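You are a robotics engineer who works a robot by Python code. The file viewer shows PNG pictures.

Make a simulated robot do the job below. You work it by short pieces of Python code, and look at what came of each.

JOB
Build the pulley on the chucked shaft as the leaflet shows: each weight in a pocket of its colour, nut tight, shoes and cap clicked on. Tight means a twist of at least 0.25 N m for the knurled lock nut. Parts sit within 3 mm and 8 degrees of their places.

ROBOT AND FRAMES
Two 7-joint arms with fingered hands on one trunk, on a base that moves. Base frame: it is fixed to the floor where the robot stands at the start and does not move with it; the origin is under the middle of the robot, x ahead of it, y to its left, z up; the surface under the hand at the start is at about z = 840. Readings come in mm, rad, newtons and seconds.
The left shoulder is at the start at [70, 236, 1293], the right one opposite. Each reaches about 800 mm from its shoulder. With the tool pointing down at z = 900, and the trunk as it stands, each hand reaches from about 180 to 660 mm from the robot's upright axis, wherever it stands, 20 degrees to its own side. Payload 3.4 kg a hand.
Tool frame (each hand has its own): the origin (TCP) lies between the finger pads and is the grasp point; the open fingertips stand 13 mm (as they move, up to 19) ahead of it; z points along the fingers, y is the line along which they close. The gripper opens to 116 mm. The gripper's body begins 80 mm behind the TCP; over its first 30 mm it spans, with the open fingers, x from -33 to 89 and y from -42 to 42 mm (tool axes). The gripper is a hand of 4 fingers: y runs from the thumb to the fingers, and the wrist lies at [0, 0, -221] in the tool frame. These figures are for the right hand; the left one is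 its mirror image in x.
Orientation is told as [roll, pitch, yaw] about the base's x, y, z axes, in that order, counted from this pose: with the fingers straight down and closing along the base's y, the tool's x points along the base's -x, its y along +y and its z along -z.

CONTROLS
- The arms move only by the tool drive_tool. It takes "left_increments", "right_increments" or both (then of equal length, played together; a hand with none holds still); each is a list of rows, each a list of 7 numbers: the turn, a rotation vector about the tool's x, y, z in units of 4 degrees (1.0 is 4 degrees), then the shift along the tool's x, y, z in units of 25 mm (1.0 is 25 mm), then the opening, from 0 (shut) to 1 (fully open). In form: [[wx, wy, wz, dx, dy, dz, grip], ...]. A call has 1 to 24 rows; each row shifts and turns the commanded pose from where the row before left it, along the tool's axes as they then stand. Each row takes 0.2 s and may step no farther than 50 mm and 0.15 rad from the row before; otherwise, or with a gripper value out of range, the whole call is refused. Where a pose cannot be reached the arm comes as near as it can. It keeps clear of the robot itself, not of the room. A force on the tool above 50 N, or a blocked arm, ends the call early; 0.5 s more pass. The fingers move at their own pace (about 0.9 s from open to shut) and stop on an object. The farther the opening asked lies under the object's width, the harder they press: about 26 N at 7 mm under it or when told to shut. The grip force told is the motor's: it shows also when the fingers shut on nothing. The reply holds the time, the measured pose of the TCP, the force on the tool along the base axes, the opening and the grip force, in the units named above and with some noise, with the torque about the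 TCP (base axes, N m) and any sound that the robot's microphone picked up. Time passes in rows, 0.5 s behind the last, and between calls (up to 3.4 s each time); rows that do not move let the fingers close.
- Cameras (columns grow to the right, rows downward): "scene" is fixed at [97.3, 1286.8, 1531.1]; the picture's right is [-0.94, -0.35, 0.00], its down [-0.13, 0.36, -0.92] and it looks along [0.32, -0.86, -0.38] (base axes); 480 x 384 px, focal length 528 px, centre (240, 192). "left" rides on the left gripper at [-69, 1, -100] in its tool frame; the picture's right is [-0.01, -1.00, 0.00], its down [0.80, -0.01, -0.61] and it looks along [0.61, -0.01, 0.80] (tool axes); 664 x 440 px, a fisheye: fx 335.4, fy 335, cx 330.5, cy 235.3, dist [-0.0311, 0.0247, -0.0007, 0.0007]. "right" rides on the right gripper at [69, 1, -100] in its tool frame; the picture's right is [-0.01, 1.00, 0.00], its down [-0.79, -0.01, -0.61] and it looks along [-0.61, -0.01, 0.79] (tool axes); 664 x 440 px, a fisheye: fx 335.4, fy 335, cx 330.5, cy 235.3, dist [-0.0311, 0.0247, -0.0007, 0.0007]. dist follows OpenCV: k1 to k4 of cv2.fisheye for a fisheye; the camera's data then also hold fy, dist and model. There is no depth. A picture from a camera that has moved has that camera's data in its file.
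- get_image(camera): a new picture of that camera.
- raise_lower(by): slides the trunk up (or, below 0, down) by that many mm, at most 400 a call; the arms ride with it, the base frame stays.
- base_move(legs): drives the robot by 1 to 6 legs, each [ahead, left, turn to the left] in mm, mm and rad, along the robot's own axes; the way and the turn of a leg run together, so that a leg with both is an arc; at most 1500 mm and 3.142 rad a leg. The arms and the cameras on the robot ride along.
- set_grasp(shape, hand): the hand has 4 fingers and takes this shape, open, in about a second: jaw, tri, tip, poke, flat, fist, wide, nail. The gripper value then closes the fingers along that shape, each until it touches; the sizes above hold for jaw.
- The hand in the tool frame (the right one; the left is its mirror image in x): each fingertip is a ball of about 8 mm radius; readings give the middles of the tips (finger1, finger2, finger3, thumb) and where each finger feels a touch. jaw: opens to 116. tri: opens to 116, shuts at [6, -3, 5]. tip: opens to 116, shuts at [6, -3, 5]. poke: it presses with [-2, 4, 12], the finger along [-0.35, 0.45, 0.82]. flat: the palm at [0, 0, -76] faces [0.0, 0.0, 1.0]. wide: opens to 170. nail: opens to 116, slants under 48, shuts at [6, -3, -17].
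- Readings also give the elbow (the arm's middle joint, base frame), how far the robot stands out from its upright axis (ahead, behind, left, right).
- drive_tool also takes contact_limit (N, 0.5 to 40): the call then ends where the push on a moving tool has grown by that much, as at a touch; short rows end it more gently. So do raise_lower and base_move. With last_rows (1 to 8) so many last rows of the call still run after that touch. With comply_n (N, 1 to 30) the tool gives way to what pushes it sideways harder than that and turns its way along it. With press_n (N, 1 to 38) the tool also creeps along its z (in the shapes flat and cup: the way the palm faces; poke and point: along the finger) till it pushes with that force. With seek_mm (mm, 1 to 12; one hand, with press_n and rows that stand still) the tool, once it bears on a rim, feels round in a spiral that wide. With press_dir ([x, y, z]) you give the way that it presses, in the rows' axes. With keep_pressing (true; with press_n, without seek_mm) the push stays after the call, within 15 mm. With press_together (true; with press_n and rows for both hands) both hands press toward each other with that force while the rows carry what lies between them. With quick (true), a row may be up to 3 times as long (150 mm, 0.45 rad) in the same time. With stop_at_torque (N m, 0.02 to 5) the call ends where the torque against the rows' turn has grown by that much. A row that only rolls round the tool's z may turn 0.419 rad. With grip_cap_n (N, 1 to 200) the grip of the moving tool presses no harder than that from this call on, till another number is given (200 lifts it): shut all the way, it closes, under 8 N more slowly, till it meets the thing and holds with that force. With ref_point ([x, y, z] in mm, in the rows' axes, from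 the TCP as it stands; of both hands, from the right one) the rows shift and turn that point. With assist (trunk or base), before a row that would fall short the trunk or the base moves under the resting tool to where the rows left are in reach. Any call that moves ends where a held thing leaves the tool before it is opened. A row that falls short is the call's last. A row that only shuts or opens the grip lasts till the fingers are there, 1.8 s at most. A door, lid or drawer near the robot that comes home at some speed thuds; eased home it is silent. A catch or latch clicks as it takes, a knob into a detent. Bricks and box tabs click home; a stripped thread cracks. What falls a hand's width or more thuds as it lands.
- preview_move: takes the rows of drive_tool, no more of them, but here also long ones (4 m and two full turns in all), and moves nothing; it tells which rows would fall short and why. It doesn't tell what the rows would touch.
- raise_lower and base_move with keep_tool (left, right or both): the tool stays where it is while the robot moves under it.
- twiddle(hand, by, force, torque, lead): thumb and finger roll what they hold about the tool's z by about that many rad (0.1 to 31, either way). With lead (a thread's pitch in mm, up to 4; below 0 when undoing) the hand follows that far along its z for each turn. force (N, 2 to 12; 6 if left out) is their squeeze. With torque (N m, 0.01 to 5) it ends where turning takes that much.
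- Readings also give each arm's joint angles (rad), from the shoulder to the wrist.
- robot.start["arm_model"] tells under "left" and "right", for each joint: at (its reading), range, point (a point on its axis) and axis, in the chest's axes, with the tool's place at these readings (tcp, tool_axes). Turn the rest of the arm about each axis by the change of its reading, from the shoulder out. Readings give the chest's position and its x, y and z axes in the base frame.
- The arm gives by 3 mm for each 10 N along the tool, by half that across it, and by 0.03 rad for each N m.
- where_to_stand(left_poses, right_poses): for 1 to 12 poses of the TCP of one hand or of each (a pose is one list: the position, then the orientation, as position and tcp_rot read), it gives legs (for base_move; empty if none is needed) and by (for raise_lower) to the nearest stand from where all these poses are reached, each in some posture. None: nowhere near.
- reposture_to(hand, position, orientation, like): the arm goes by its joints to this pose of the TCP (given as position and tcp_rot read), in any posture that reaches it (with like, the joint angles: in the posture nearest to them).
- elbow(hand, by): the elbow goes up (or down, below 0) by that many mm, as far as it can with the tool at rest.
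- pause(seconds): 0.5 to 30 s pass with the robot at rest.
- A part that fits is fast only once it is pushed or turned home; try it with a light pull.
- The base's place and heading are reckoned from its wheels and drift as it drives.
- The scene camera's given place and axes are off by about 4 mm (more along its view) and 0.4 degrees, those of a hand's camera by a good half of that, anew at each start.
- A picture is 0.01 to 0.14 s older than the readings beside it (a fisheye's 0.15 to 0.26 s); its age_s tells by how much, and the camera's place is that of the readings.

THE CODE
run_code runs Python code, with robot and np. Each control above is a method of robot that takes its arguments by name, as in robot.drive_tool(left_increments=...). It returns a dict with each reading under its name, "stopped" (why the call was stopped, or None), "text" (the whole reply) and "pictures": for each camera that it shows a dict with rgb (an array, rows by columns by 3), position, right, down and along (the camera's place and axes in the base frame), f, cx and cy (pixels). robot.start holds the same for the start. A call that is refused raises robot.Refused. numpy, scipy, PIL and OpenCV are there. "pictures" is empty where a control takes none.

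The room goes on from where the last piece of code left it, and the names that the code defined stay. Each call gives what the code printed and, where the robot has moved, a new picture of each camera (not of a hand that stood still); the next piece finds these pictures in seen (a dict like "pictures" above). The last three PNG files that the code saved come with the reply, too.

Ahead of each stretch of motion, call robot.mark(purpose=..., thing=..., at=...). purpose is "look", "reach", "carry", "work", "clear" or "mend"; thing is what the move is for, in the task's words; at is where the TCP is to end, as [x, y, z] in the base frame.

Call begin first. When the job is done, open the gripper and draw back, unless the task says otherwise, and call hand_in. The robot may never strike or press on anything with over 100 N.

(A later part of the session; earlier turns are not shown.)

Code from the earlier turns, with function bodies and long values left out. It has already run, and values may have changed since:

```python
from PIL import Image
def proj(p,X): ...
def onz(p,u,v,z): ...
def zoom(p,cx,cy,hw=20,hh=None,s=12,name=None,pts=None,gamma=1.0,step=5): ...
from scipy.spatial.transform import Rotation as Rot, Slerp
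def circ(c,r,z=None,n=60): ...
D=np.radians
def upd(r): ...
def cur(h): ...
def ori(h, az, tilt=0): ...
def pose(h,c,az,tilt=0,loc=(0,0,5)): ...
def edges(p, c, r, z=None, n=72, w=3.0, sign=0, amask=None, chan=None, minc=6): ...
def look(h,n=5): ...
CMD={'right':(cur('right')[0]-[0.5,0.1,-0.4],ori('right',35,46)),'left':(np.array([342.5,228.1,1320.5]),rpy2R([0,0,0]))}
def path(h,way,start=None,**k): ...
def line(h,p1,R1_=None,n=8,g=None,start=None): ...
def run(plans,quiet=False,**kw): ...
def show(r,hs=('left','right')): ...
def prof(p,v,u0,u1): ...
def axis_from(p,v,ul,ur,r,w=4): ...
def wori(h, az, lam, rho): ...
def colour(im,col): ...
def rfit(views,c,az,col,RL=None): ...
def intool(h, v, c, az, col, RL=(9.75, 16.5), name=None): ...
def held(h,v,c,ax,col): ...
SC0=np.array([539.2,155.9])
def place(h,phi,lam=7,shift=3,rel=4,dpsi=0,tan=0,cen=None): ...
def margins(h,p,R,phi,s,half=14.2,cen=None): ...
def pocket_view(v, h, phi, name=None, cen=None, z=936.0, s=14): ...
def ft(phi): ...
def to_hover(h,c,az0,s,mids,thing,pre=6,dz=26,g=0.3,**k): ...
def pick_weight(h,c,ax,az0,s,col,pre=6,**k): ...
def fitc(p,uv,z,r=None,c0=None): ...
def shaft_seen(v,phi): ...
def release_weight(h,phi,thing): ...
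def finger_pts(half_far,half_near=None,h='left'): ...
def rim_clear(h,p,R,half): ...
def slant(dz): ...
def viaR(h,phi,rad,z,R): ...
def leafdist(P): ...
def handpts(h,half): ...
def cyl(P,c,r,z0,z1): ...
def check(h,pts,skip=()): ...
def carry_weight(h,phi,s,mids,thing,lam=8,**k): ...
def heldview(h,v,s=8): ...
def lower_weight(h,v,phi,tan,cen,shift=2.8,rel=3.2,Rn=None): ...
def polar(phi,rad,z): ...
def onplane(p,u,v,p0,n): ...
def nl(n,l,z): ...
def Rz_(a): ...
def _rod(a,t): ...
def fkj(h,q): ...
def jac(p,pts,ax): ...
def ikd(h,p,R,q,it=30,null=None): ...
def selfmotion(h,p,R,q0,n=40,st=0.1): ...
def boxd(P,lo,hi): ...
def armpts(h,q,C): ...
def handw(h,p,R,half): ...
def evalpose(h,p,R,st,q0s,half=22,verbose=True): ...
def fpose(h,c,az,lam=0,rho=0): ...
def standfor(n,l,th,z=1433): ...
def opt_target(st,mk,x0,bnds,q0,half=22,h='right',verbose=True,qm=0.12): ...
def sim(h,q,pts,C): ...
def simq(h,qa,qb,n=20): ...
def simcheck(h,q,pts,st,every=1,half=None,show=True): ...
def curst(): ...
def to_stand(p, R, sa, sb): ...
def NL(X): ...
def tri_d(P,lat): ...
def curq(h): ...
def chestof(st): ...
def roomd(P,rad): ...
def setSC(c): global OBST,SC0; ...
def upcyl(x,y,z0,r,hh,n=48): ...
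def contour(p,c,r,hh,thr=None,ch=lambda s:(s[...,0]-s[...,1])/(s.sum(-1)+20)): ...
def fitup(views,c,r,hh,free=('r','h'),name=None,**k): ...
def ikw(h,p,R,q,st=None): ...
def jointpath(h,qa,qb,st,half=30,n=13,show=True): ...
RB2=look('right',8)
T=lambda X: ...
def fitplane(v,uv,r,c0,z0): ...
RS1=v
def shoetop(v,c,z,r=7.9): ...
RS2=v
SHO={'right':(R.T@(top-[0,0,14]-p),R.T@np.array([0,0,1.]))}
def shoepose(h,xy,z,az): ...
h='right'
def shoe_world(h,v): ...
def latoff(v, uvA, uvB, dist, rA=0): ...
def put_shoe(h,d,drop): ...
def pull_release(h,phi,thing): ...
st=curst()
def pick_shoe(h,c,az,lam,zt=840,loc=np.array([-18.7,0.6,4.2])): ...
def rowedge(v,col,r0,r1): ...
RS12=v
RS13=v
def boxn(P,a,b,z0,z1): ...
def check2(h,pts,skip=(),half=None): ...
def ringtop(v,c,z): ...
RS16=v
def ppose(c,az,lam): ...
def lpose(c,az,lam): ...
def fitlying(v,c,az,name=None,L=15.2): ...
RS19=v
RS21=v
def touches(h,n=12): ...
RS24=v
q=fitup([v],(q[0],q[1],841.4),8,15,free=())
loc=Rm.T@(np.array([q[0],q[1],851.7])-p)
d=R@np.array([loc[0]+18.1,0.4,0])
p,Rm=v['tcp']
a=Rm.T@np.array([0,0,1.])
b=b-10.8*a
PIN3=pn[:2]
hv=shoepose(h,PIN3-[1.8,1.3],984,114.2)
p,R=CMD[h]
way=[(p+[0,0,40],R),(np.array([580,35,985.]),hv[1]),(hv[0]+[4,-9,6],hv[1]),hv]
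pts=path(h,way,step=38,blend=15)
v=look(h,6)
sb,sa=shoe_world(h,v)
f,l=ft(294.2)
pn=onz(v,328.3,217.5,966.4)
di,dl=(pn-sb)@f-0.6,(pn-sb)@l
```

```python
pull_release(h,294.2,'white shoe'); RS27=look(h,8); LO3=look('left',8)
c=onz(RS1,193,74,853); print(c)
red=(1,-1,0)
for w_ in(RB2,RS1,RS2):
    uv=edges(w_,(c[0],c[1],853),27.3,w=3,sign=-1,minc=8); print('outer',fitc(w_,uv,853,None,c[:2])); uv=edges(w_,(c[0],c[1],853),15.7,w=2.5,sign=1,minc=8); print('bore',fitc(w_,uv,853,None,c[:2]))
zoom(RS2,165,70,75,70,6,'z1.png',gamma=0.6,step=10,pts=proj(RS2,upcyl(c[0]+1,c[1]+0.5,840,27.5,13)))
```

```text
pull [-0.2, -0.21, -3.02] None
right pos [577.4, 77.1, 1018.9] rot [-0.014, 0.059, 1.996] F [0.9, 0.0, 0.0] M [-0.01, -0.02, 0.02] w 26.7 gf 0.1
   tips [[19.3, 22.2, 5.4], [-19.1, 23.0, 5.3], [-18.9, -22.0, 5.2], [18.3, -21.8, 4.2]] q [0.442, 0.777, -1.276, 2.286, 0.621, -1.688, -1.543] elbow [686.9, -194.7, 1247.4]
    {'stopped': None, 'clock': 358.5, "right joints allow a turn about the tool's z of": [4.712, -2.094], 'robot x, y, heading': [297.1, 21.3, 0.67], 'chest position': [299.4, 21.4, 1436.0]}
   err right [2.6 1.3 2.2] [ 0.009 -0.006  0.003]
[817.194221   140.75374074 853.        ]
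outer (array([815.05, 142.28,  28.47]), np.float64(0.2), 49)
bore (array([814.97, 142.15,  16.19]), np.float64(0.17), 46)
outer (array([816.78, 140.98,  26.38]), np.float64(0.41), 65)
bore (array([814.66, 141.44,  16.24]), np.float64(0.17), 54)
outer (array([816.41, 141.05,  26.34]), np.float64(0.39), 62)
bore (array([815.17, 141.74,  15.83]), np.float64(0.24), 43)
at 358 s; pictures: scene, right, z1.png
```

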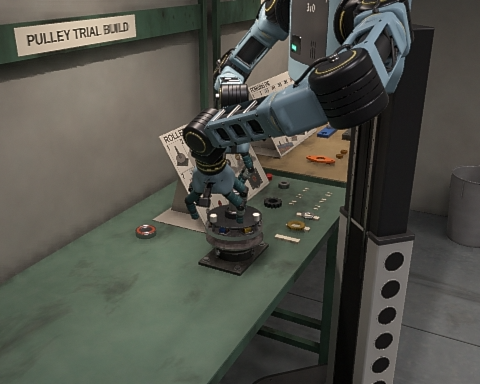

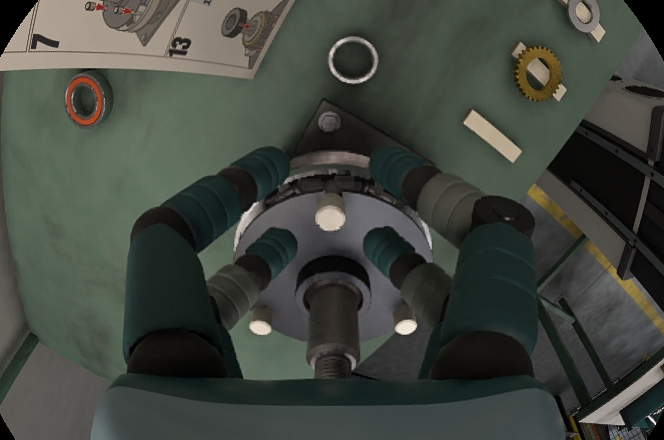

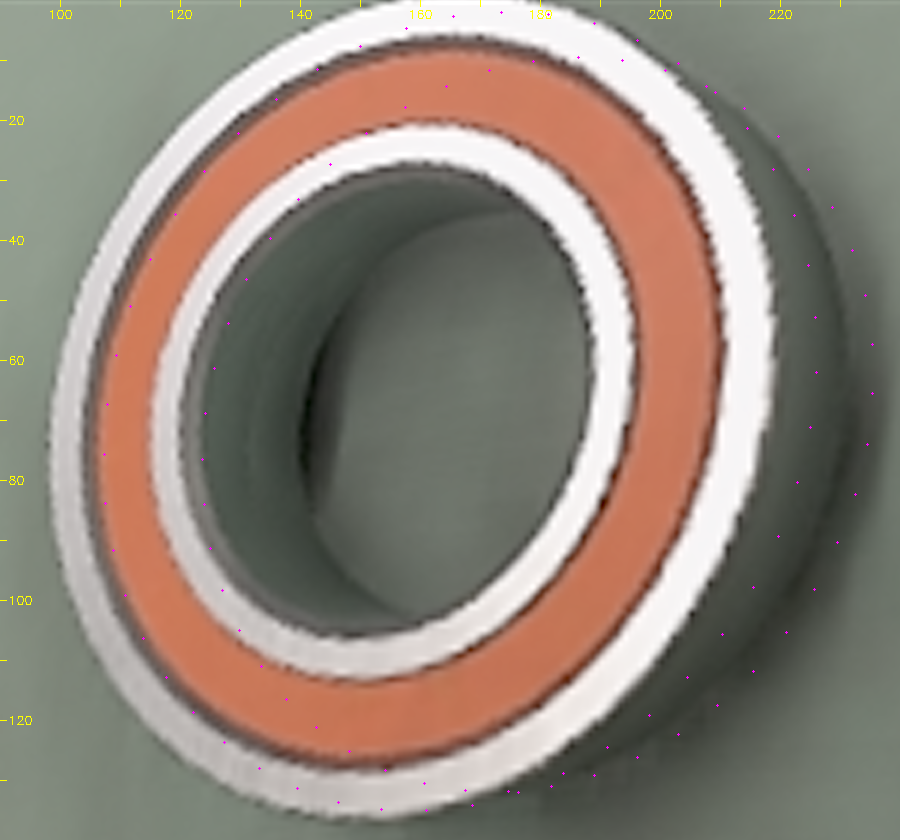

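```python
for z in(853,855,857):
    uv=edges(RS2,(815,142,853),28.6,w=1.5,sign=-1,minc=8); uv2=edges(RS2,(815,142,853),16,w=1.5,sign=1,minc=8); print(z,fitc(RS2,uv,z,None,(815,142)),fitc(RS2,uv2,z,None,(815,142)))
q=fitc(RS2,uv,855,None,(815,142))[0]
zoom(RS2,165,70,75,70,6,'z1.png',gamma=0.6,step=10,pts=np.vstack([proj(RS2,upcyl(q[0],q[1],840,q[2]+0.4,15,120)),proj(RS2,circ(q,15.6,840))]))
BC=np.array([815,142.]); p,R=CMD[h]; hv=pose(h,(*BC,850.5+32),0)
way=[(np.array([630,85,1035.]),ori(h,85),0.4),(np.array([720,150,1010.]),ori(h,30),0.6),(hv[0]+[-12,8,45],ori(h,2),0.6),(*hv,0.6),(*pose(h,(*BC,850.5),0),0.6)]
pts=path(h,way,step=35,blend=20); check2(h,pts); qs=simcheck(h,curq(h),pts,curst())
for i in range(0,len(pts),3): print(i,pts[i][0].round(),qs[i].round(2),armpts(h,qs[i],chestof(st))[2].round(),round(roomd(*armpts(h,qs[i],chestof(st))[:2])['leaf']))
```

```text
853 (array([814.11, 142.18,  28.53]), np.float64(0.07), 63) (array([814.  , 142.17,  16.55]), np.float64(0.05), 55)
855 (array([815.26, 141.9 ,  28.07]), np.float64(0.07), 63) (array([815.15, 141.89,  16.28]), np.float64(0.05), 55)
857 (array([816.41, 141.61,  27.61]), np.float64(0.07), 63) (array([816.3 , 141.61,  16.01]), np.float64(0.05), 55)
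near 19 {'leaflet': (18.1, 12), 'table': (2.7, 18)}
19 {'Aleaf': (-11, 18), 'Hleaf': (16, 12), 'lim': (24, 0), 'err': (-1, 0)} q end [ 0.52  0.32 -0.77  0.89  0.63 -1.17 -0.55] el [ 659.  -81. 1215.]
0 [ 582.   77. 1019.] [ 0.43  0.78 -1.24  2.27  0.65 -1.68 -1.5 ] [ 685. -197. 1247.] 101
3 [ 624.   84. 1033.] [ 0.4   0.85 -1.07  2.25  0.74 -1.64 -1.26] [ 688. -212. 1257.] 107
6 [ 661.  107. 1026.] [ 0.4   0.77 -0.97  2.1   0.76 -1.64 -1.01] [ 685. -197. 1247.] 101
9 [ 697.  133. 1016.] [ 0.42  0.66 -0.89  1.92  0.74 -1.65 -0.76] [ 680. -171. 1234.] 95
12 [744. 150. 988.] [ 0.44  0.56 -0.81  1.68  0.69 -1.59 -0.55] [ 674. -146. 1224.] 82
15 [805. 148. 922.] [ 0.48  0.44 -0.75  1.26  0.64 -1.4  -0.45] [ 669. -114. 1218.] 20
18 [815. 142. 856.] [ 0.52  0.32 -0.77  0.89  0.63 -1.17 -0.55] [ 659.  -81. 1215.] -11
at 358 s; pictures: z1.png
```

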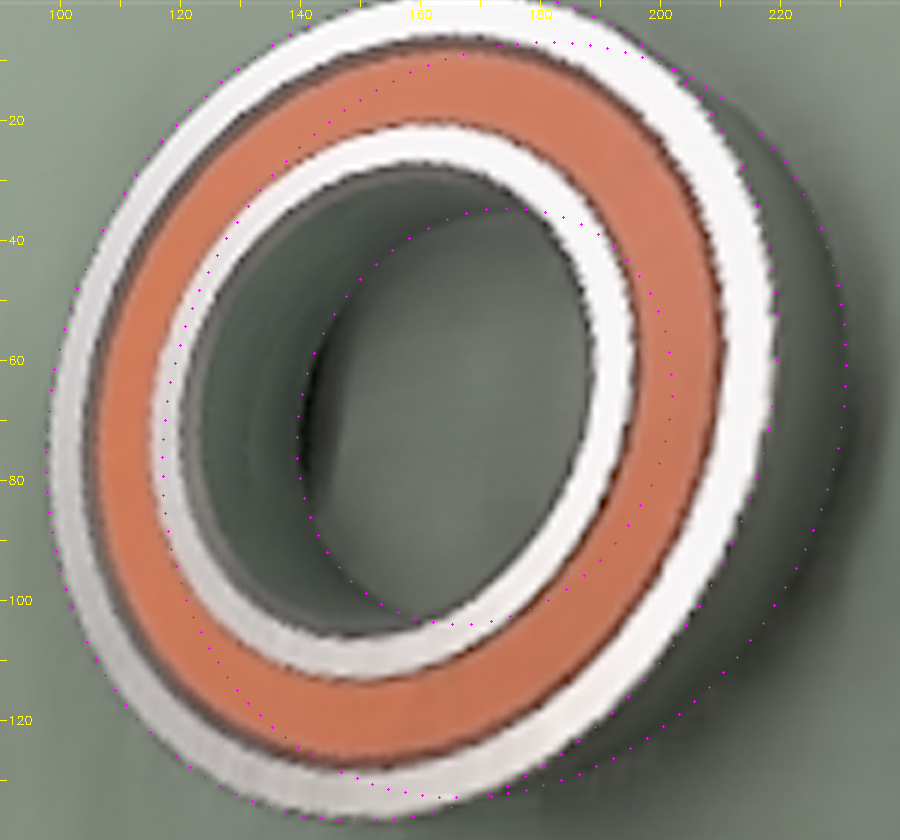

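```python
C=chestof(curst()); way=[(np.array([630,90,1035.]),ori(h,85),0.4),(np.array([720,165,1010.]),ori(h,30),0.6),(hv[0]+[-12,12,45],ori(h,0),0.6),(*hv,0.6),(*pose(h,(*BC,850.5),0),0.6)]
pts=path(h,way,step=35,blend=20); q0=curq(h); a_,B_,_,_=fkj(h,q0); sm=selfmotion(h,a_,B_,q0)
for zt in(1300,1340,1380,1420):
    q=min(sm,key=lambda q:abs(armpts(h,q,C)[2][2]-zt)); print(armpts(h,q,C)[2].round(),end=' '); simcheck(h,q,pts,curst())
```

```text
[ 736. -160. 1300.] 20 {'Aleaf': (-14, 19), 'Hleaf': (26, 13), 'lim': (25, 0), 'err': (-1, 0)} q end [ 0.72  0.43 -1.28  0.89  1.   -1.03 -0.4 ] el [ 695.  -81. 1246.]
[ 756. -134. 1336.] 20 {'Aleaf': (-12, 19), 'Hleaf': (26, 13), 'lim': (25, 0), 'err': (-1, 0)} q end [ 0.84  0.45 -1.56  0.89  1.2  -0.94 -0.34] el [ 710.  -74. 1265.]
[ 768. -100. 1376.] 20 {'Aleaf': (-8, 19), 'Hleaf': (26, 13), 'lim': (25, 0), 'err': (-1, 0)} q end [ 0.96  0.44 -1.81  0.89  1.39 -0.85 -0.31] el [ 720.  -63. 1282.]
[ 768.  -58. 1420.] 20 {'Aleaf': (-4, 19), 'Hleaf': (26, 13), 'lim': (20, 0), 'err': (0, 19)} q end [ 1.05  0.41 -2.04  0.89  1.57 -0.76 -0.3 ] el [ 726.  -50. 1296.]
at 358 s; pictures: none, as the robot has not moved
```

```python
def cpose(h,c,az,lam=0,rho=0,loc=(0,0,4.2)):
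    R=wori(h,az,lam,rho); return np.array(c,float)-R@np.array(loc,float),R
for b_,x0 in(([(-20,20),(-.1,.1),(-.1,.1)],[0,0,0]),([(-20,20),(-3,3),(-2,2)],[0,0,0]),([(-110,-60),(-5,5),(-1,1)],[-90,0,0])):
    sc,z=opt_target(curst(),lambda x:cpose('right',(*BC,850.6),*x),x0,b_,np.array([1.05,0.41,-2.04,0.89,1.57,-0.76,-0.3-D(x0[0])]),qm=0.06,half=42)
for stx in[(290,90,D(-5),1380),(300,100,D(0),1380),(310,110,D(8),1370)]:
    print(stx)
    Q0L=[np.array([1.0,0.4,-1.8,1.0,-1.8,0.9,x]) for x in(0.5,-1.5)]
    evalpose('left',*cpose('left',(*BC,850.6),240),stx,Q0L,half=42); evalpose('left',*cpose('left',(*SC0,1085),240),stx,Q0L,half=42)
```

```text
True clear 8 x [-1. -0.  0.] q [ 1.22  0.27 -2.51  0.89  2.05 -0.58 -0.35] el [ 727.  -14. 1323.] {'leaf': 8} {}
   True clear 17 x [-20.  -3.   2.] q [ 1.22  0.24 -2.51  0.88  1.96 -0.62  0.08] el [ 722.   -7. 1321.] {'leaf': 17} {}
   True clear 23 x [-90.  -5.  -1.] q [ 1.19  0.21 -2.51  0.8   2.03 -0.69  1.23] el [ 716.   -0. 1315.] {'leaf': 23} {}
(290, 90, np.float64(-0.08726646259971647), 1380)
  q [ 1.22  0.06 -2.24  0.76 -1.29  0.85  0.28] el [ 633.  290. 1271.] arm {'leaf': 41} lim 0.32 hand {'leaf': 37}
  none hand {'shaft': 37}
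(300, 100, np.float64(0.0), 1380)
  q [ 1.16 -0.12 -2.24  0.55 -1.26  0.91  0.18] el [ 611.  280. 1256.] arm {'leaf': 41} lim 0.28 hand {'leaf': 37}
  q [ 2.73 -0.32 -2.4   2.45 -0.29  0.19  0.56] el [ 492.  228. 1604.] arm {} lim 0.06 hand {'shaft': 37}
(310, 110, np.float64(0.13962634015954636), 1370)
  none hand {'leaf': 37}
  q [ 2.6  -0.23 -2.26  2.35 -0.82  0.38  0.98] el [ 509.  289. 1584.] arm {} lim 0.17 hand {'shaft': 37}
at 358 s; pictures: none, as the robot has not moved
```

```python
pkb=cpose(h,(*BC,851.2),-12,-2,0.5)
way=[(np.array([630,90,1035.]),ori(h,85),0.4),(np.array([725,165,1010.]),ori(h,25),0.6),(pkb[0]+[-14,14,92],pkb[1],0.6)]
pts=path(h,way,step=35,blend=20); check2(h,pts); simcheck(h,curq(h),pts,curst())
robot.mark(purpose='reach',thing='bearing',at=list(pkb[0]))
r=run({h:pts},quiet=True); r=upd(robot.elbow(hand='right',by=220)); show(r,('right',))
pts=path(h,[(pkb[0]+[-2,3,45],pkb[1],0.6),(pkb[0]+[0,0,28],pkb[1],0.6)],step=30,blend=10); simcheck(h,curq(h),pts+[(*pkb,0.6)],curst())
v=look(h,8); uv=edges(v,(*BC,855),28.2,w=3,sign=-1,minc=8); print(fitc(v,uv,855,None,BC))
```

```text
near 19 {}
19 {'Hleaf': (27, 15), 'lim': (25, 0), 'err': (-1, 0)} q end [ 0.46  0.42 -0.7   1.35  0.57 -1.5  -0.18] el [ 664. -113. 1215.]
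right pos [802.8, 157.8, 950.8] rot [-0.005, -0.038, -0.209] F [-0.6, -0.2, -0.4] M [-0.03, 0.0, 0.02] w 70.0 gf 0.1
   tips [[19.4, 43.1, 4.9], [-18.4, 42.3, 4.5], [-18.5, -42.5, 4.3], [17.6, -41.8, 5.1]] q [1.59, 0.361, -2.564, 1.381, 1.808, -0.625, 0.215] elbow [752.8, -22.6, 1417.5]
    {'stopped': None, 'clock': 365.2, 'right hand out of reach, approached as far as the arm can': 'row 1', 'robot x, y, heading': [297.1, 21.3, 0.67], 'chest position': [302.2, 23.6, 1436.2]}
5 {'Aleaf': (11, 4), 'Hleaf': (38, 3), 'lim': (2, 0), 'err': (-1, 3)} q end [ 1.21  0.28 -2.46  0.92  1.91 -0.6  -0.05] el [ 728.  -16. 1322.]
(array([812.87, 141.55,  28.4 ]), np.float64(0.18), 69)
at 365 s; pictures: scene, right
```

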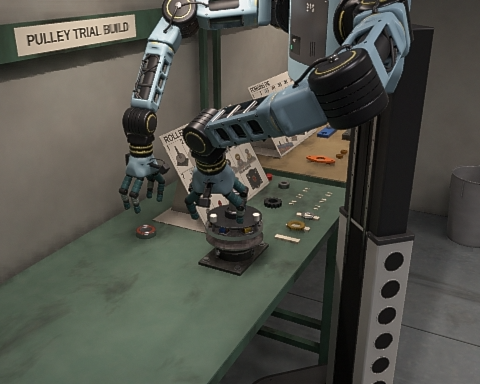

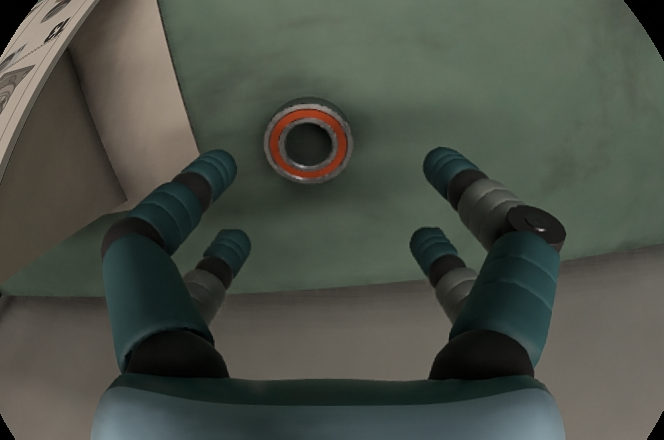

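```python
BC=np.array([813.5,141.7]); pkb=cpose(h,(*BC,851.2),-12,-2,0.5); e=np.array([1.8,1.2,0.5])
pts=path(h,[(pkb[0]-e+[-2,3,45],pkb[1],0.56),(pkb[0]-e+[0,0,20],pkb[1],0.56)],step=30,blend=10)
r=run({h:pts}); simcheck(h,curq(h),line(h,*pkb,n=2,g=0.56),curst())
v=look(h,8); RBr1=v
def ringfit(v,c,z,ro,ri,so=-1,si=1,w=2.0,name=None,hh=None,minc=5,mo=None,mi=None):
    uv=edges(v,(c[0],c[1],z),ro,w=w,sign=so,minc=minc,amask=mo); a=fitc(v,uv,z,None,np.array(c[:2])); uv2=edges(v,(a[0][0],a[0][1],z),ri,w=min(w,1.5),sign=si,minc=minc,amask=mi); b=fitc(v,uv2,z,None,a[0][:2]); print('outer',a,'bore',b)
    if name:
        P=np.vstack([proj(v,upcyl(a[0][0],a[0][1],z-hh,ro,hh,90)),proj(v,circ(a[0],ri,z))]); m=P.mean(0); w_=np.ptp(P,axis=0).max()*0.62; zoom(v,m[0],m[1],w_,w_,max(int(420/w_),1),name,pts=P,gamma=0.6,step=10)
    return a[0],b[0]
a,b=ringfit(v,BC,855,28.2,16.2,name='z1.png',hh=15)
sc=look('scene',8); zoom(sc,160,130,50,50,8,'z2.png',gamma=0.7)
```

```text
right pos [814.2, 142.2, 878.9] rot [-0.006, -0.038, -0.207] F [0.6, -0.6, -0.2] M [-0.01, 0.01, -0.02] w 65.7 gf 0.1
   tips [[18.6, 39.9, 5.2], [-19.4, 40.3, 5.0], [-19.1, -40.7, 4.9], [17.0, -40.9, 5.2]] q [1.244, 0.412, -2.293, 1.086, 1.63, -0.688, 0.089] elbow [744.5, -41.2, 1332.7]
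    {'stopped': None, 'clock': 366.7, "right joints allow a turn about the tool's z of": [2.967, -2.967], 'robot x, y, heading': [297.1, 21.3, 0.67], 'chest position': [302.2, 23.4, 1436.2]}
   err right [2.6 1.6 4. ] [ 0.002 -0.004  0.002]
2 {'Aleaf': (5, 1), 'Hleaf': (37, 0), 'lim': (29, 0), 'err': (0, 1)} q end [ 1.14  0.35 -2.26  0.93  1.68 -0.68 -0.01] el [ 729.  -34. 1311.]
outer (array([812.94, 141.84,  28.29]), np.float64(0.13), 72) bore (array([811.97, 141.99,  15.19]), np.float64(0.12), 39)
at 367 s; pictures: scene, right, z1.png, z2.png
```

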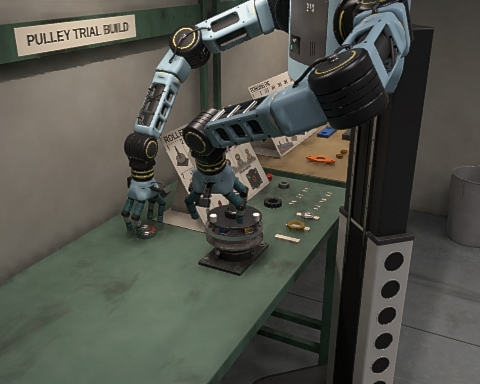

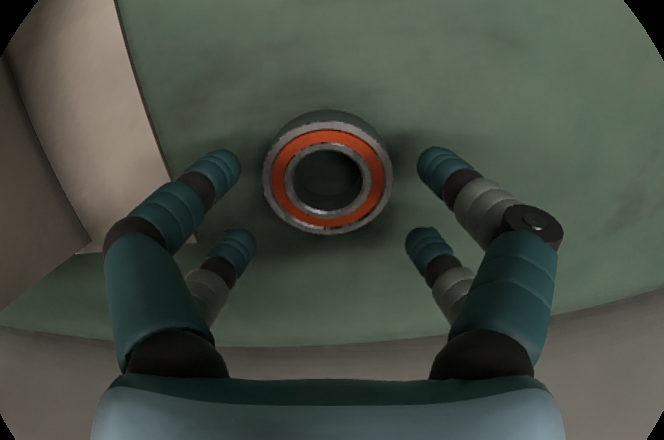

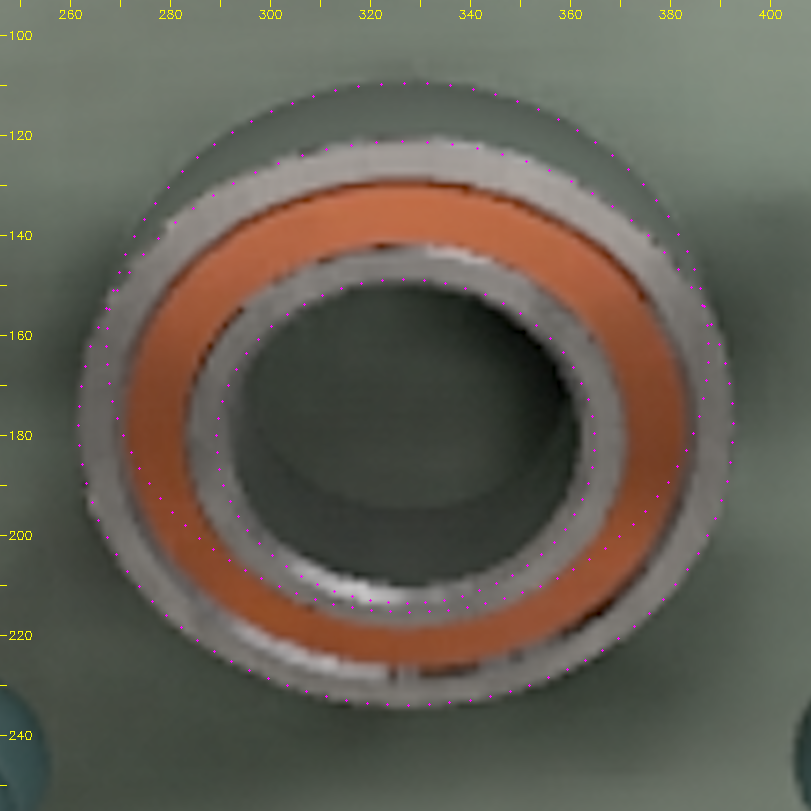

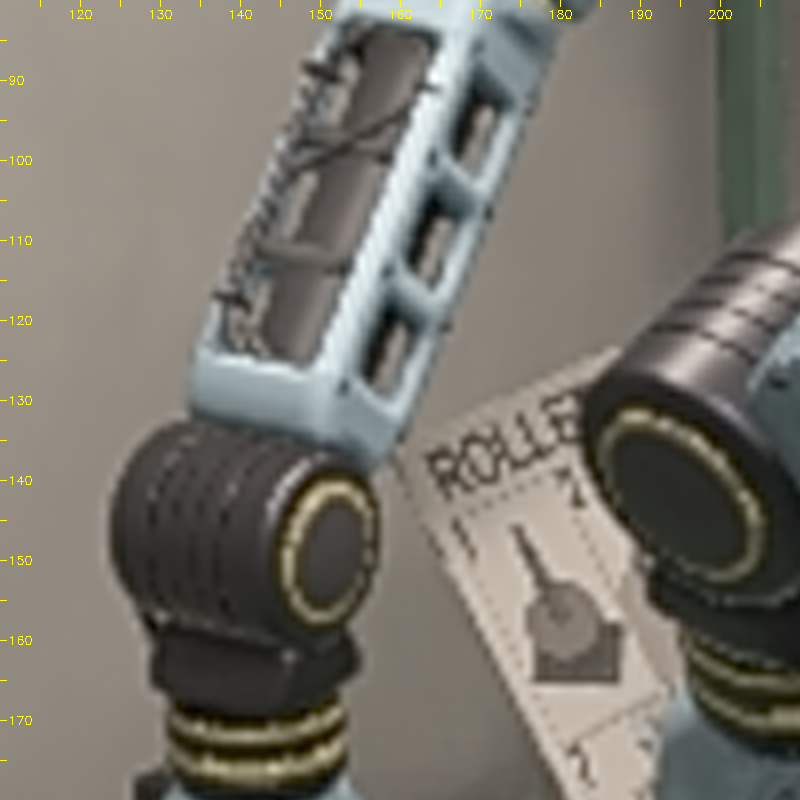

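```python
def grab_ring(h,v,c,ztip,g,cap,R=None,final=0.0):
    p,Rm=v['tcp']; loc=np.array([-0.3,0.4,4.4]) if h=='right' else np.array([0,0.3,4.4]); d=np.array([c[0],c[1],ztip])-(p+Rm@loc); print('down',d.round(1))
    p,R=CMD[h]; pts=line(h,p+d+[0,0,7],n=2,g=g); pts+=[(*x[:2],g) for x in line(h,p+d,n=3,start=pts[-1][:2])]
    r=run({h:pts},contact_limit=2.5,quiet=True); print(r['stopped'],r.get(h+'_touch'),cur(h)[0].round(1))
    p,R=CMD[h]
    if r['stopped'] or r.get(h+'_touch'): p=p+[0,0,0.5]
    r=run({h:[(p,R,final)]*2},grip_cap_n=cap); return look(h,8)
v=grab_ring(h,v,a[:2],851.4,0.56,16); RBr2=v
p,Rm=v['tcp']; a,b=ringfit(v,p,855,28.2,15.6,name='z1.png',hh=15); print((Rm.T@(np.array([*a[:2],855])-p)).round(2))
```

```text
down [ -1.8  -0.6 -23.1]
None None [813.3 142.1 856.3]
right pos [811.5, 141.8, 856.4] rot [-0.006, -0.038, -0.207] F [0.1, -0.3, -0.4] M [-0.01, 0.01, -0.02] w 40.4 gf 16.0
   tips [[19.5, 26.8, 3.7], [-18.9, 27.4, 3.4], [-19.1, -27.5, 3.8], [18.7, -26.3, 4.6]] q [1.114, 0.408, -2.143, 0.981, 1.532, -0.723, 0.045] elbow [730.4, -48.4, 1304.5]
    {'stopped': None, 'clock': 371.1, 'left_mean force': [0.09, -0.01, -0.06], 'right_mean force': [0.13, -0.11, 0.05], 'right_touch': [[15.3, 22.9, 3.5], [-16.3, 23.9, 4.1], [-15.9, -22.2, 3.7], [17.9, -21.9, 4.1]], "right joints allow a turn about the tool's z of": [2.967, -2.967], 'robot x, y, heading': [297.1, 21.3, 0.67], 'chest position': [301.6, 23.0, 1434.9]}
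   err right [1.7 1.9 4.6] [ 0.002 -0.004  0.002]
outer (array([812.5 , 142.33,  28.8 ]), np.float64(0.2), 63) bore (array([811.89, 142.58,  15.44]), np.float64(0.1), 65)
[-0.82  0.73  1.43]
at 371 s; pictures: scene, right, z1.png
```

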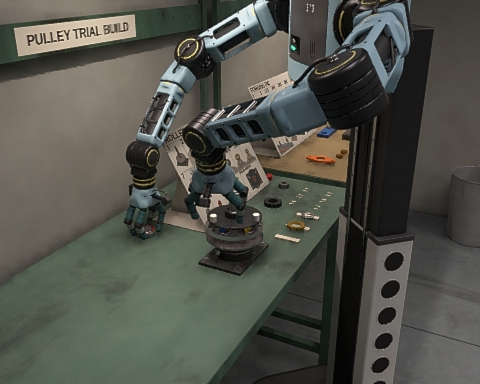

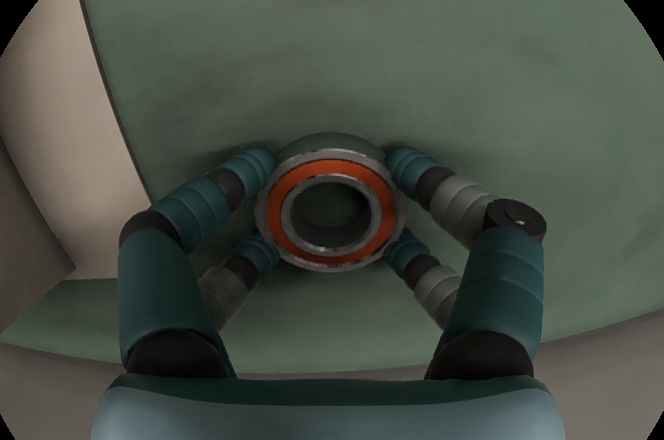

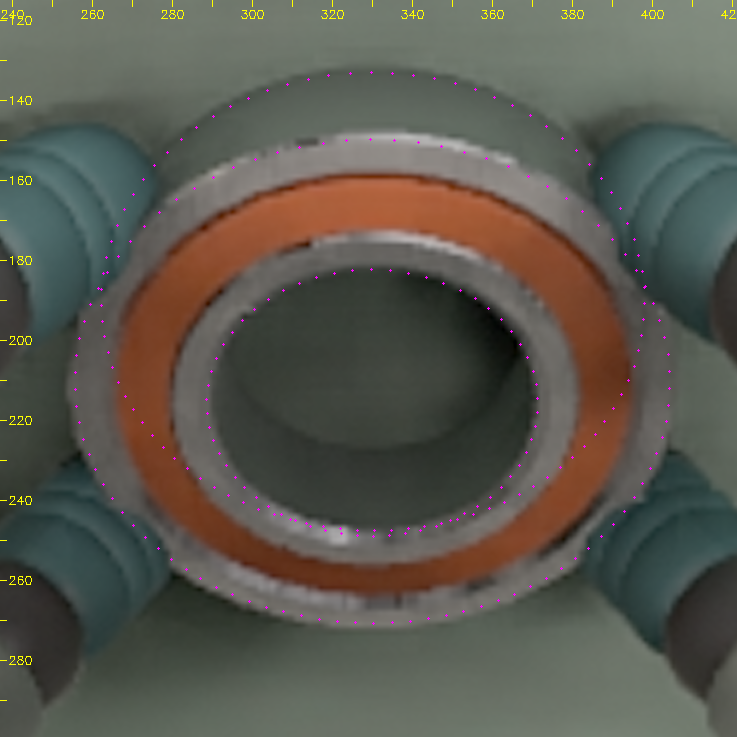

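```python
RING={h:(np.array([0.3,0.7,-0.6])-15*(Rm.T@np.array([0,0,1.])),Rm.T@np.array([0,0,1.]))}
def ringpose(h,xy,z,az):
    old=SHO.get(h); SHO[h]=RING[h]; out=shoepose(h,xy,z,az); SHO[h]=old; return out
def ring_world(h,v): p,R=v['tcp']; return p+R@RING[h][0],R@RING[h][1]
p,R=CMD[h]; SX=np.array([538.6,159.0]); top=ringpose(h,SX,1072,-6)
way=[(p+[-2,3,45],R),(np.array([770,180,985.]),R),(np.array([660,180,1085.]),top[1]),top]
pts=path(h,way,step=35,blend=20); check2(h,pts); simcheck(h,curq(h),pts,curst())
robot.mark(purpose='carry',thing='bearing',at=list(ringpose(h,SX,973,-6)[0]))
r=run({h:pts},quiet=True); print(r['stopped'],r['right_fingertips'])
r=run({h:line(h,ringpose(h,SX,1030,-6)[0],n=4)},contact_limit=4)
v=look(h,8); vl=look('left',8); RBr3=v; print(ring_world(h,v))
zoom(v,332,225,85,100,5,'z1.png',gamma=0.6,step=10); u=proj(vl,np.array([*SX,1030.])); zoom(vl,u[0],u[1],60,50,8,'z2.png',gamma=0.6,step=10)
```

```text
near 14 {'shaft': (15.0, 11), 'table': (16.5, 0)}
14 {'Aleaf': (10, 0), 'Hleaf': (36, 0), 'Hshaft': (15, 11), 'lim': (30, 13), 'err': (-1, 13)} q end [ 1.63  0.33 -2.08  2.21  1.3  -1.19  1.13] el [ 750.   -6. 1438.]
None [[19.5, 26.8, 3.7], [-18.9, 27.4, 3.4], [-19.1, -27.5, 3.8], [18.5, -27.5, 3.1]]
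right pos [541.7, 158.8, 1047.9] rot [0.0, -0.045, -0.104] F [0.1, 0.6, -1.3] M [-0.02, -0.03, -0.03] w 40.1 gf 16.0
   tips [[19.5, 26.8, 3.7], [-18.9, 27.4, 3.4], [-19.1, -27.5, 3.8], [18.5, -27.5, 3.1]] q [1.539, 0.305, -2.136, 2.15, 1.183, -1.157, 1.15] elbow [747.6, -1.6, 1412.0]
    {'stopped': None, 'clock': 377.8, 'right_touch': [[16.0, 23.2, 4.3], [-16.5, 24.1, 3.5], [-16.2, -23.3, 4.1], [16.8, -21.6, 4.5]], "right joints allow a turn about the tool's z of": [2.793, -4.363], 'robot x, y, heading': [297.1, 21.3, 0.67], 'chest position': [301.0, 23.1, 1435.9]}
   err right [2.9 0.5 3.5] [ 0.005 -0.008  0.001]
(array([ 541.56150286,  159.60868165, 1033.48653419]), array([-0.00758374, -0.00523664,  0.99995753]))
at 378 s; pictures: scene, right, z1.png, z2.png
```

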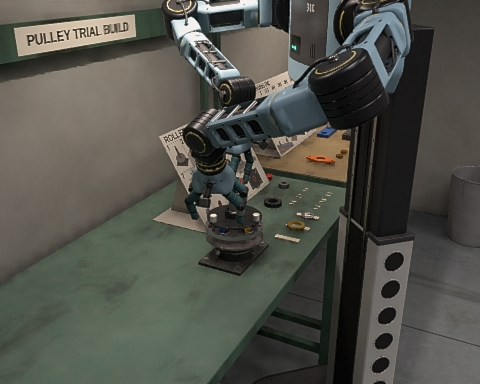

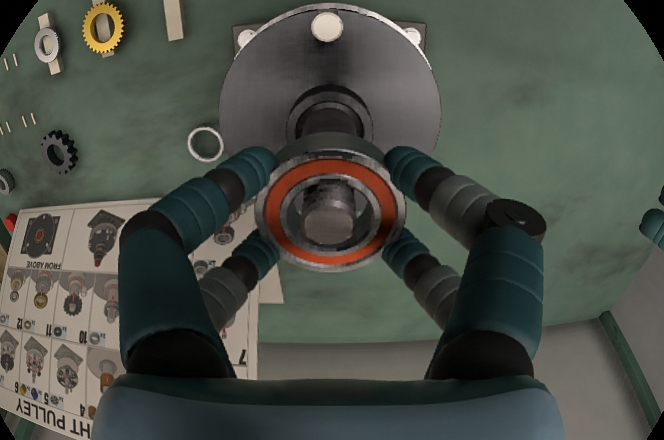

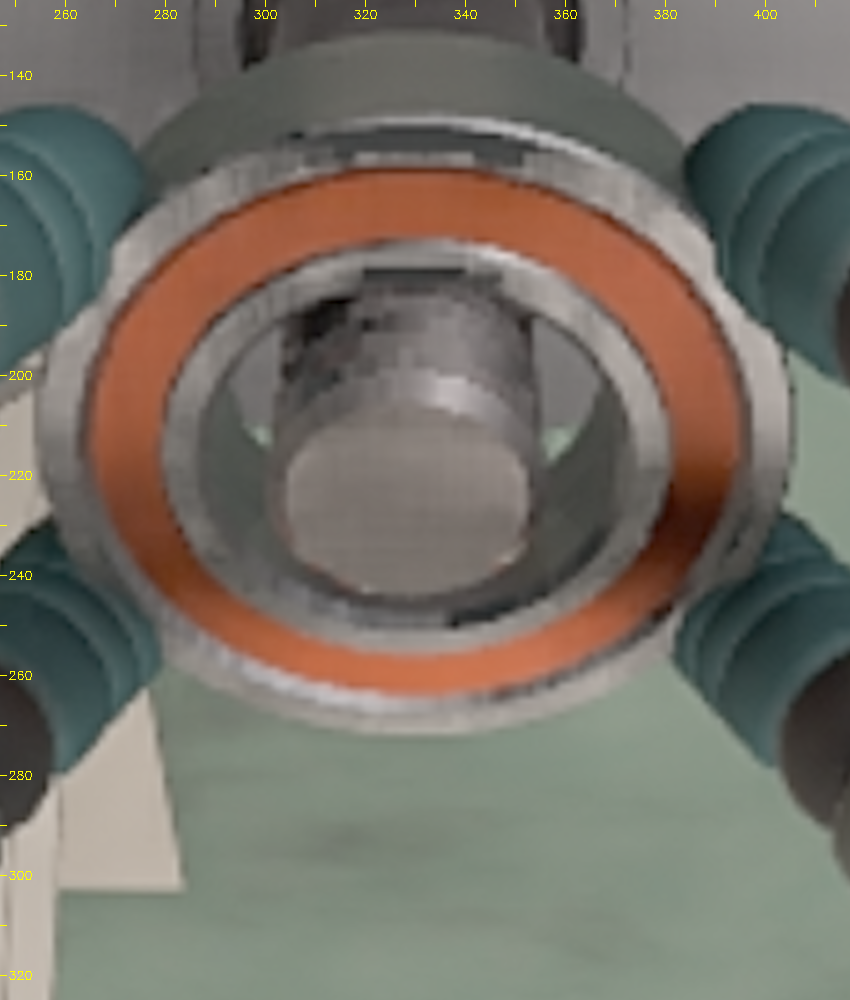

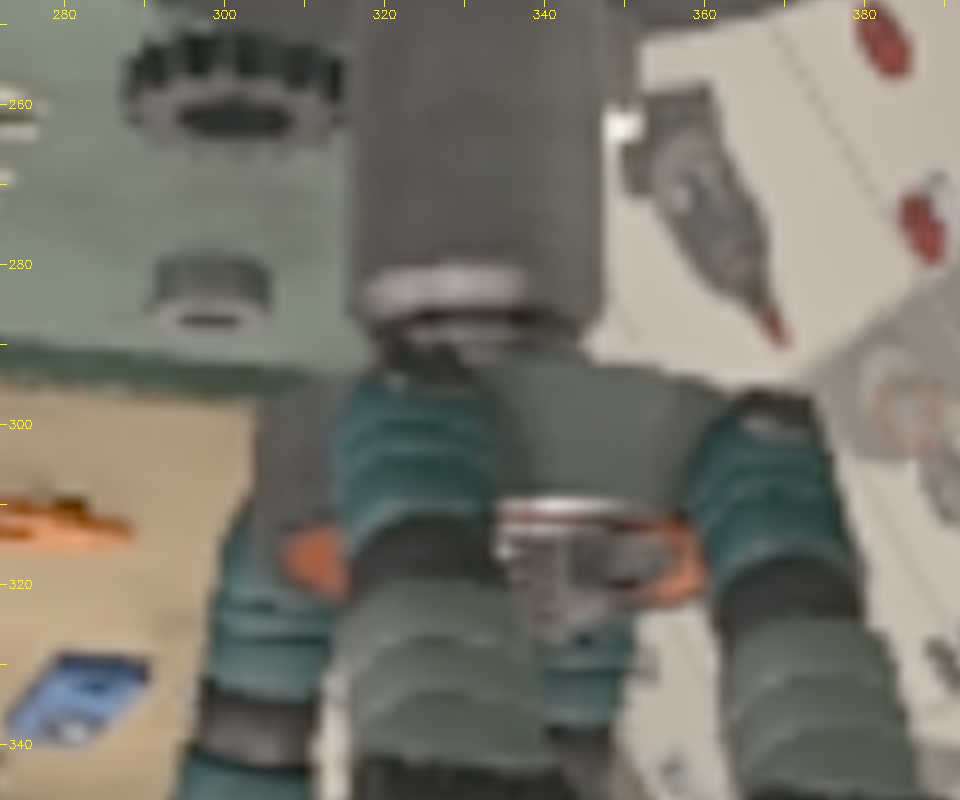

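```python
rb,ra=ring_world(h,v)
for z in(1056,1058,1060):
    uv=edges(v,onz(v,328.5,225.5,z),8.6,w=1.3,minc=2); qq=fitc(v,uv,z,None,rb[:2]); print(z,qq,(qq[0][:2]-rb[:2]).round(2))
print('thread sil',(axis_from(v,212,301,355,9.85,3)-rb[:2]).round(2))
dist=np.linalg.norm(vl['position'][:2]-SX); e1=prof(vl,305,299,308); s1,s2=prof(vl,272,311,319),prof(vl,270,344,351); print(e1,s1,s2,dist)
o,rt=latoff(vl,(e1,305),((s1+s2)/2,271),dist,-28.4); print(o,rt, 'shaft r',latoff(vl,(s2,271),(s1,271),dist)[0]/2)
uv=edges(v,(*SX,957),67.7,w=4,amask=lambda a:15<abs((a-174+180)%360-180)<100,minc=3); print('plate',fitc(v,uv,957,None,SX),rb)
```

```text
1056 (array([538.81, 159.25,   8.55]), np.float64(0.15), 72) [-2.75 -0.36]
1058 (array([537.24, 159.43,   8.36]), np.float64(0.15), 72) [-4.32 -0.18]
1060 (array([535.66, 159.61,   8.17]), np.float64(0.13), 67) [-5.9  0. ]
thread sil [-5.86 -0.42]
303.3340197090259 315.5157253269917 347.3160595991394 285.64433997428233
3.7812484802132715 [0.9803743  0.19714519] shaft r 14.5029662278412
plate (array([537.3 , 159.77,  67.75]), np.float64(0.17), 32) [ 541.56150286  159.60868165 1033.48653419]
at 378 s; pictures: none, as the robot has not moved
```

```python
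p,R=CMD[h]; Rn=Rot.from_rotvec(np.cross(ra,[0,0,1.])*0.7).as_matrix()@R; p1=p+R@RING[h][0]-Rn@RING[h][0]+[-4.0,-0.15,0]
pts=line(h,p1+[0,0,-4],Rn,n=2); pts+=line(h,p1+[0,0,-22],n=5,start=pts[-1][:2]); pts+=line(h,p1+[0,0,-54],n=7,start=pts[-1][:2]); pts+=line(h,p1+[0,0,-64],n=4,start=pts[-1][:2])
r=run({h:pts},contact_limit=5)
v=look(h,8); vl=look('left',8); RBr4=v; print(ring_world(h,v))
zoom(v,332,225,85,100,5,'z1.png',gamma=0.6,step=10); u=proj(vl,np.array([*SX,985.])); zoom(vl,u[0],u[1],60,50,8,'z2.png',gamma=0.6,step=10)
```

```text
right pos [536.6, 159.2, 988.2] rot [-0.006, -0.037, -0.103] F [-0.1, -0.2, -1.1] M [0.02, 0.02, 0.04] w 40.0 gf 16.0
   tips [[19.5, 26.8, 3.7], [-18.9, 27.4, 3.4], [-19.1, -27.5, 3.8], [18.5, -27.5, 3.1]] q [1.417, 0.243, -2.22, 2.007, 1.075, -1.077, 1.157] elbow [736.0, 7.8, 1375.7]
    {'stopped': "stopped in row 18 (right hand): the force on the tool changed by as much as was asked; the commanded pose now lies on the row's line, as far along as the tool got", 'clock': 382.1, 'right_touch': [[15.6, 23.0, 4.2], [-16.4, 22.2, 3.7], [-15.6, -24.2, 4.2], [16.2, -23.1, 4.7]], "right joints allow a turn about the tool's z of": [3.316, -4.363], 'robot x, y, heading': [297.1, 21.3, 0.67], 'chest position': [300.6, 23.6, 1433.4]}
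   err right [1.7 1.  0. ] [ 0.004 -0.004  0.002]
(array([536.33729274, 159.93449107, 973.78429149]), array([ 0.0009947 , -0.00010282,  0.9999995 ]))
at 382 s; pictures: scene, right, z1.png, z2.png
```

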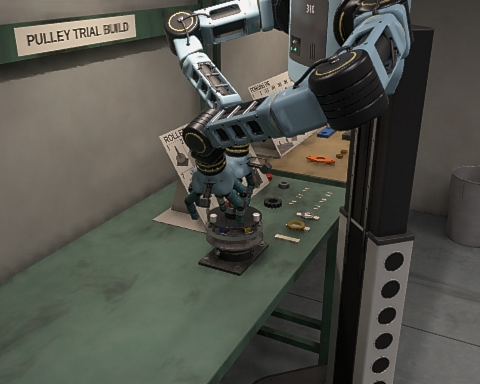

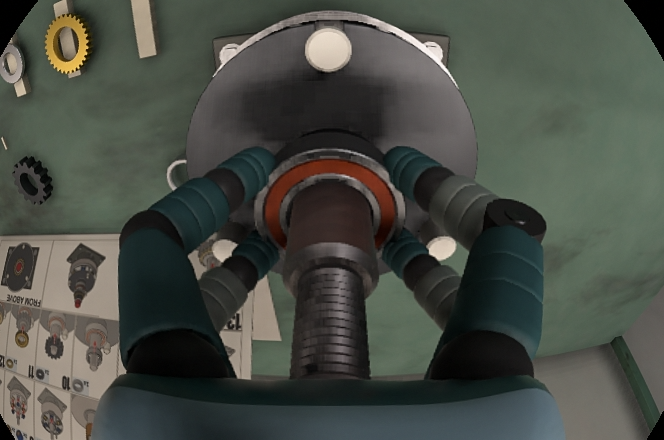

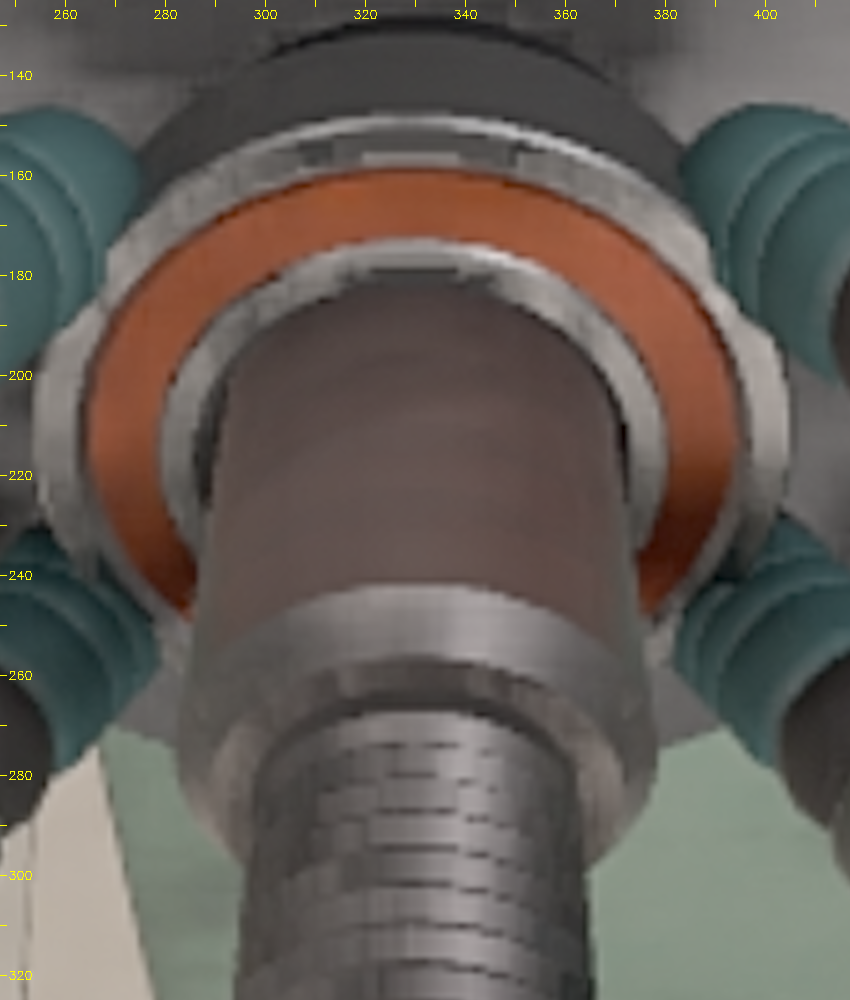

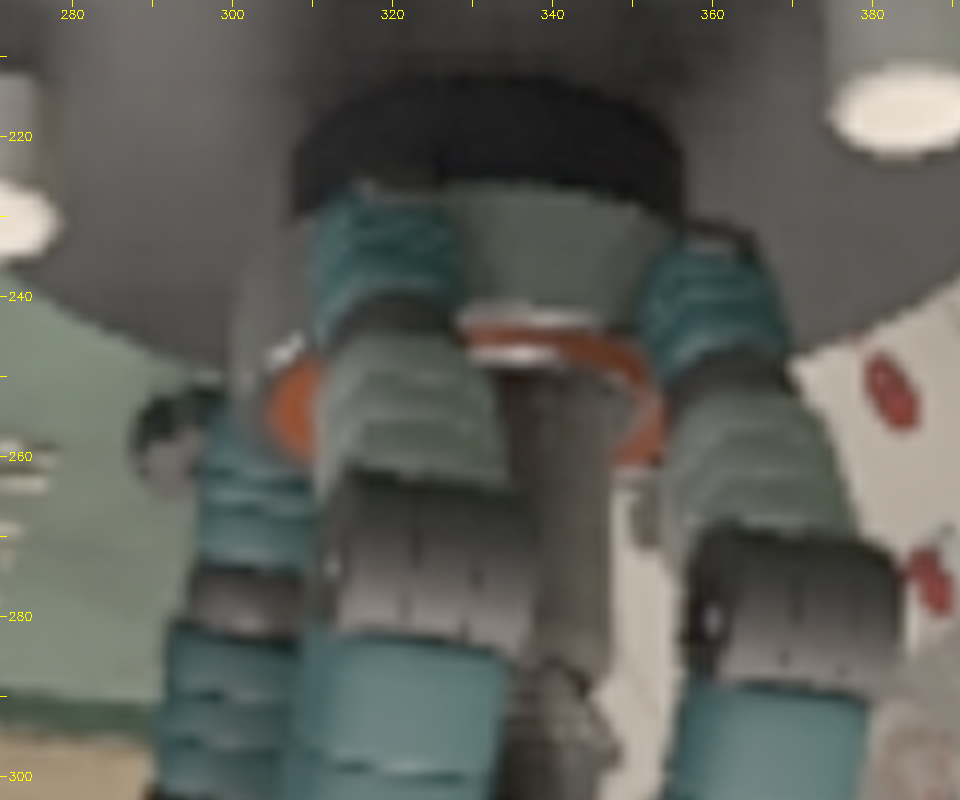

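```python
p,R=CMD[h]; robot.mark(purpose='clear',thing='bearing',at=list(p+[0,0,30]))
r=run({h:[(p,R,0.0),(p,R,0.52)]},quiet=True); RBr5=look(h,8)
ims=[zoom(RS16,568,298,48,48,5,gamma=0.7),zoom(RS24,562,282,48,48,5,gamma=0.7),zoom(RS12,58,306,48,48,5,gamma=0.7),zoom(RS21,618,130,48,48,5,gamma=0.7)]
Image.fromarray(np.vstack([np.hstack(ims[:2]),np.hstack(ims[2:])])).save('z1.png')
zoom(RS19,115,320,70,70,6,'z2.png',gamma=0.7,step=10)
```

```text
at 384 s; pictures: scene, right, z1.png, z2.png
```

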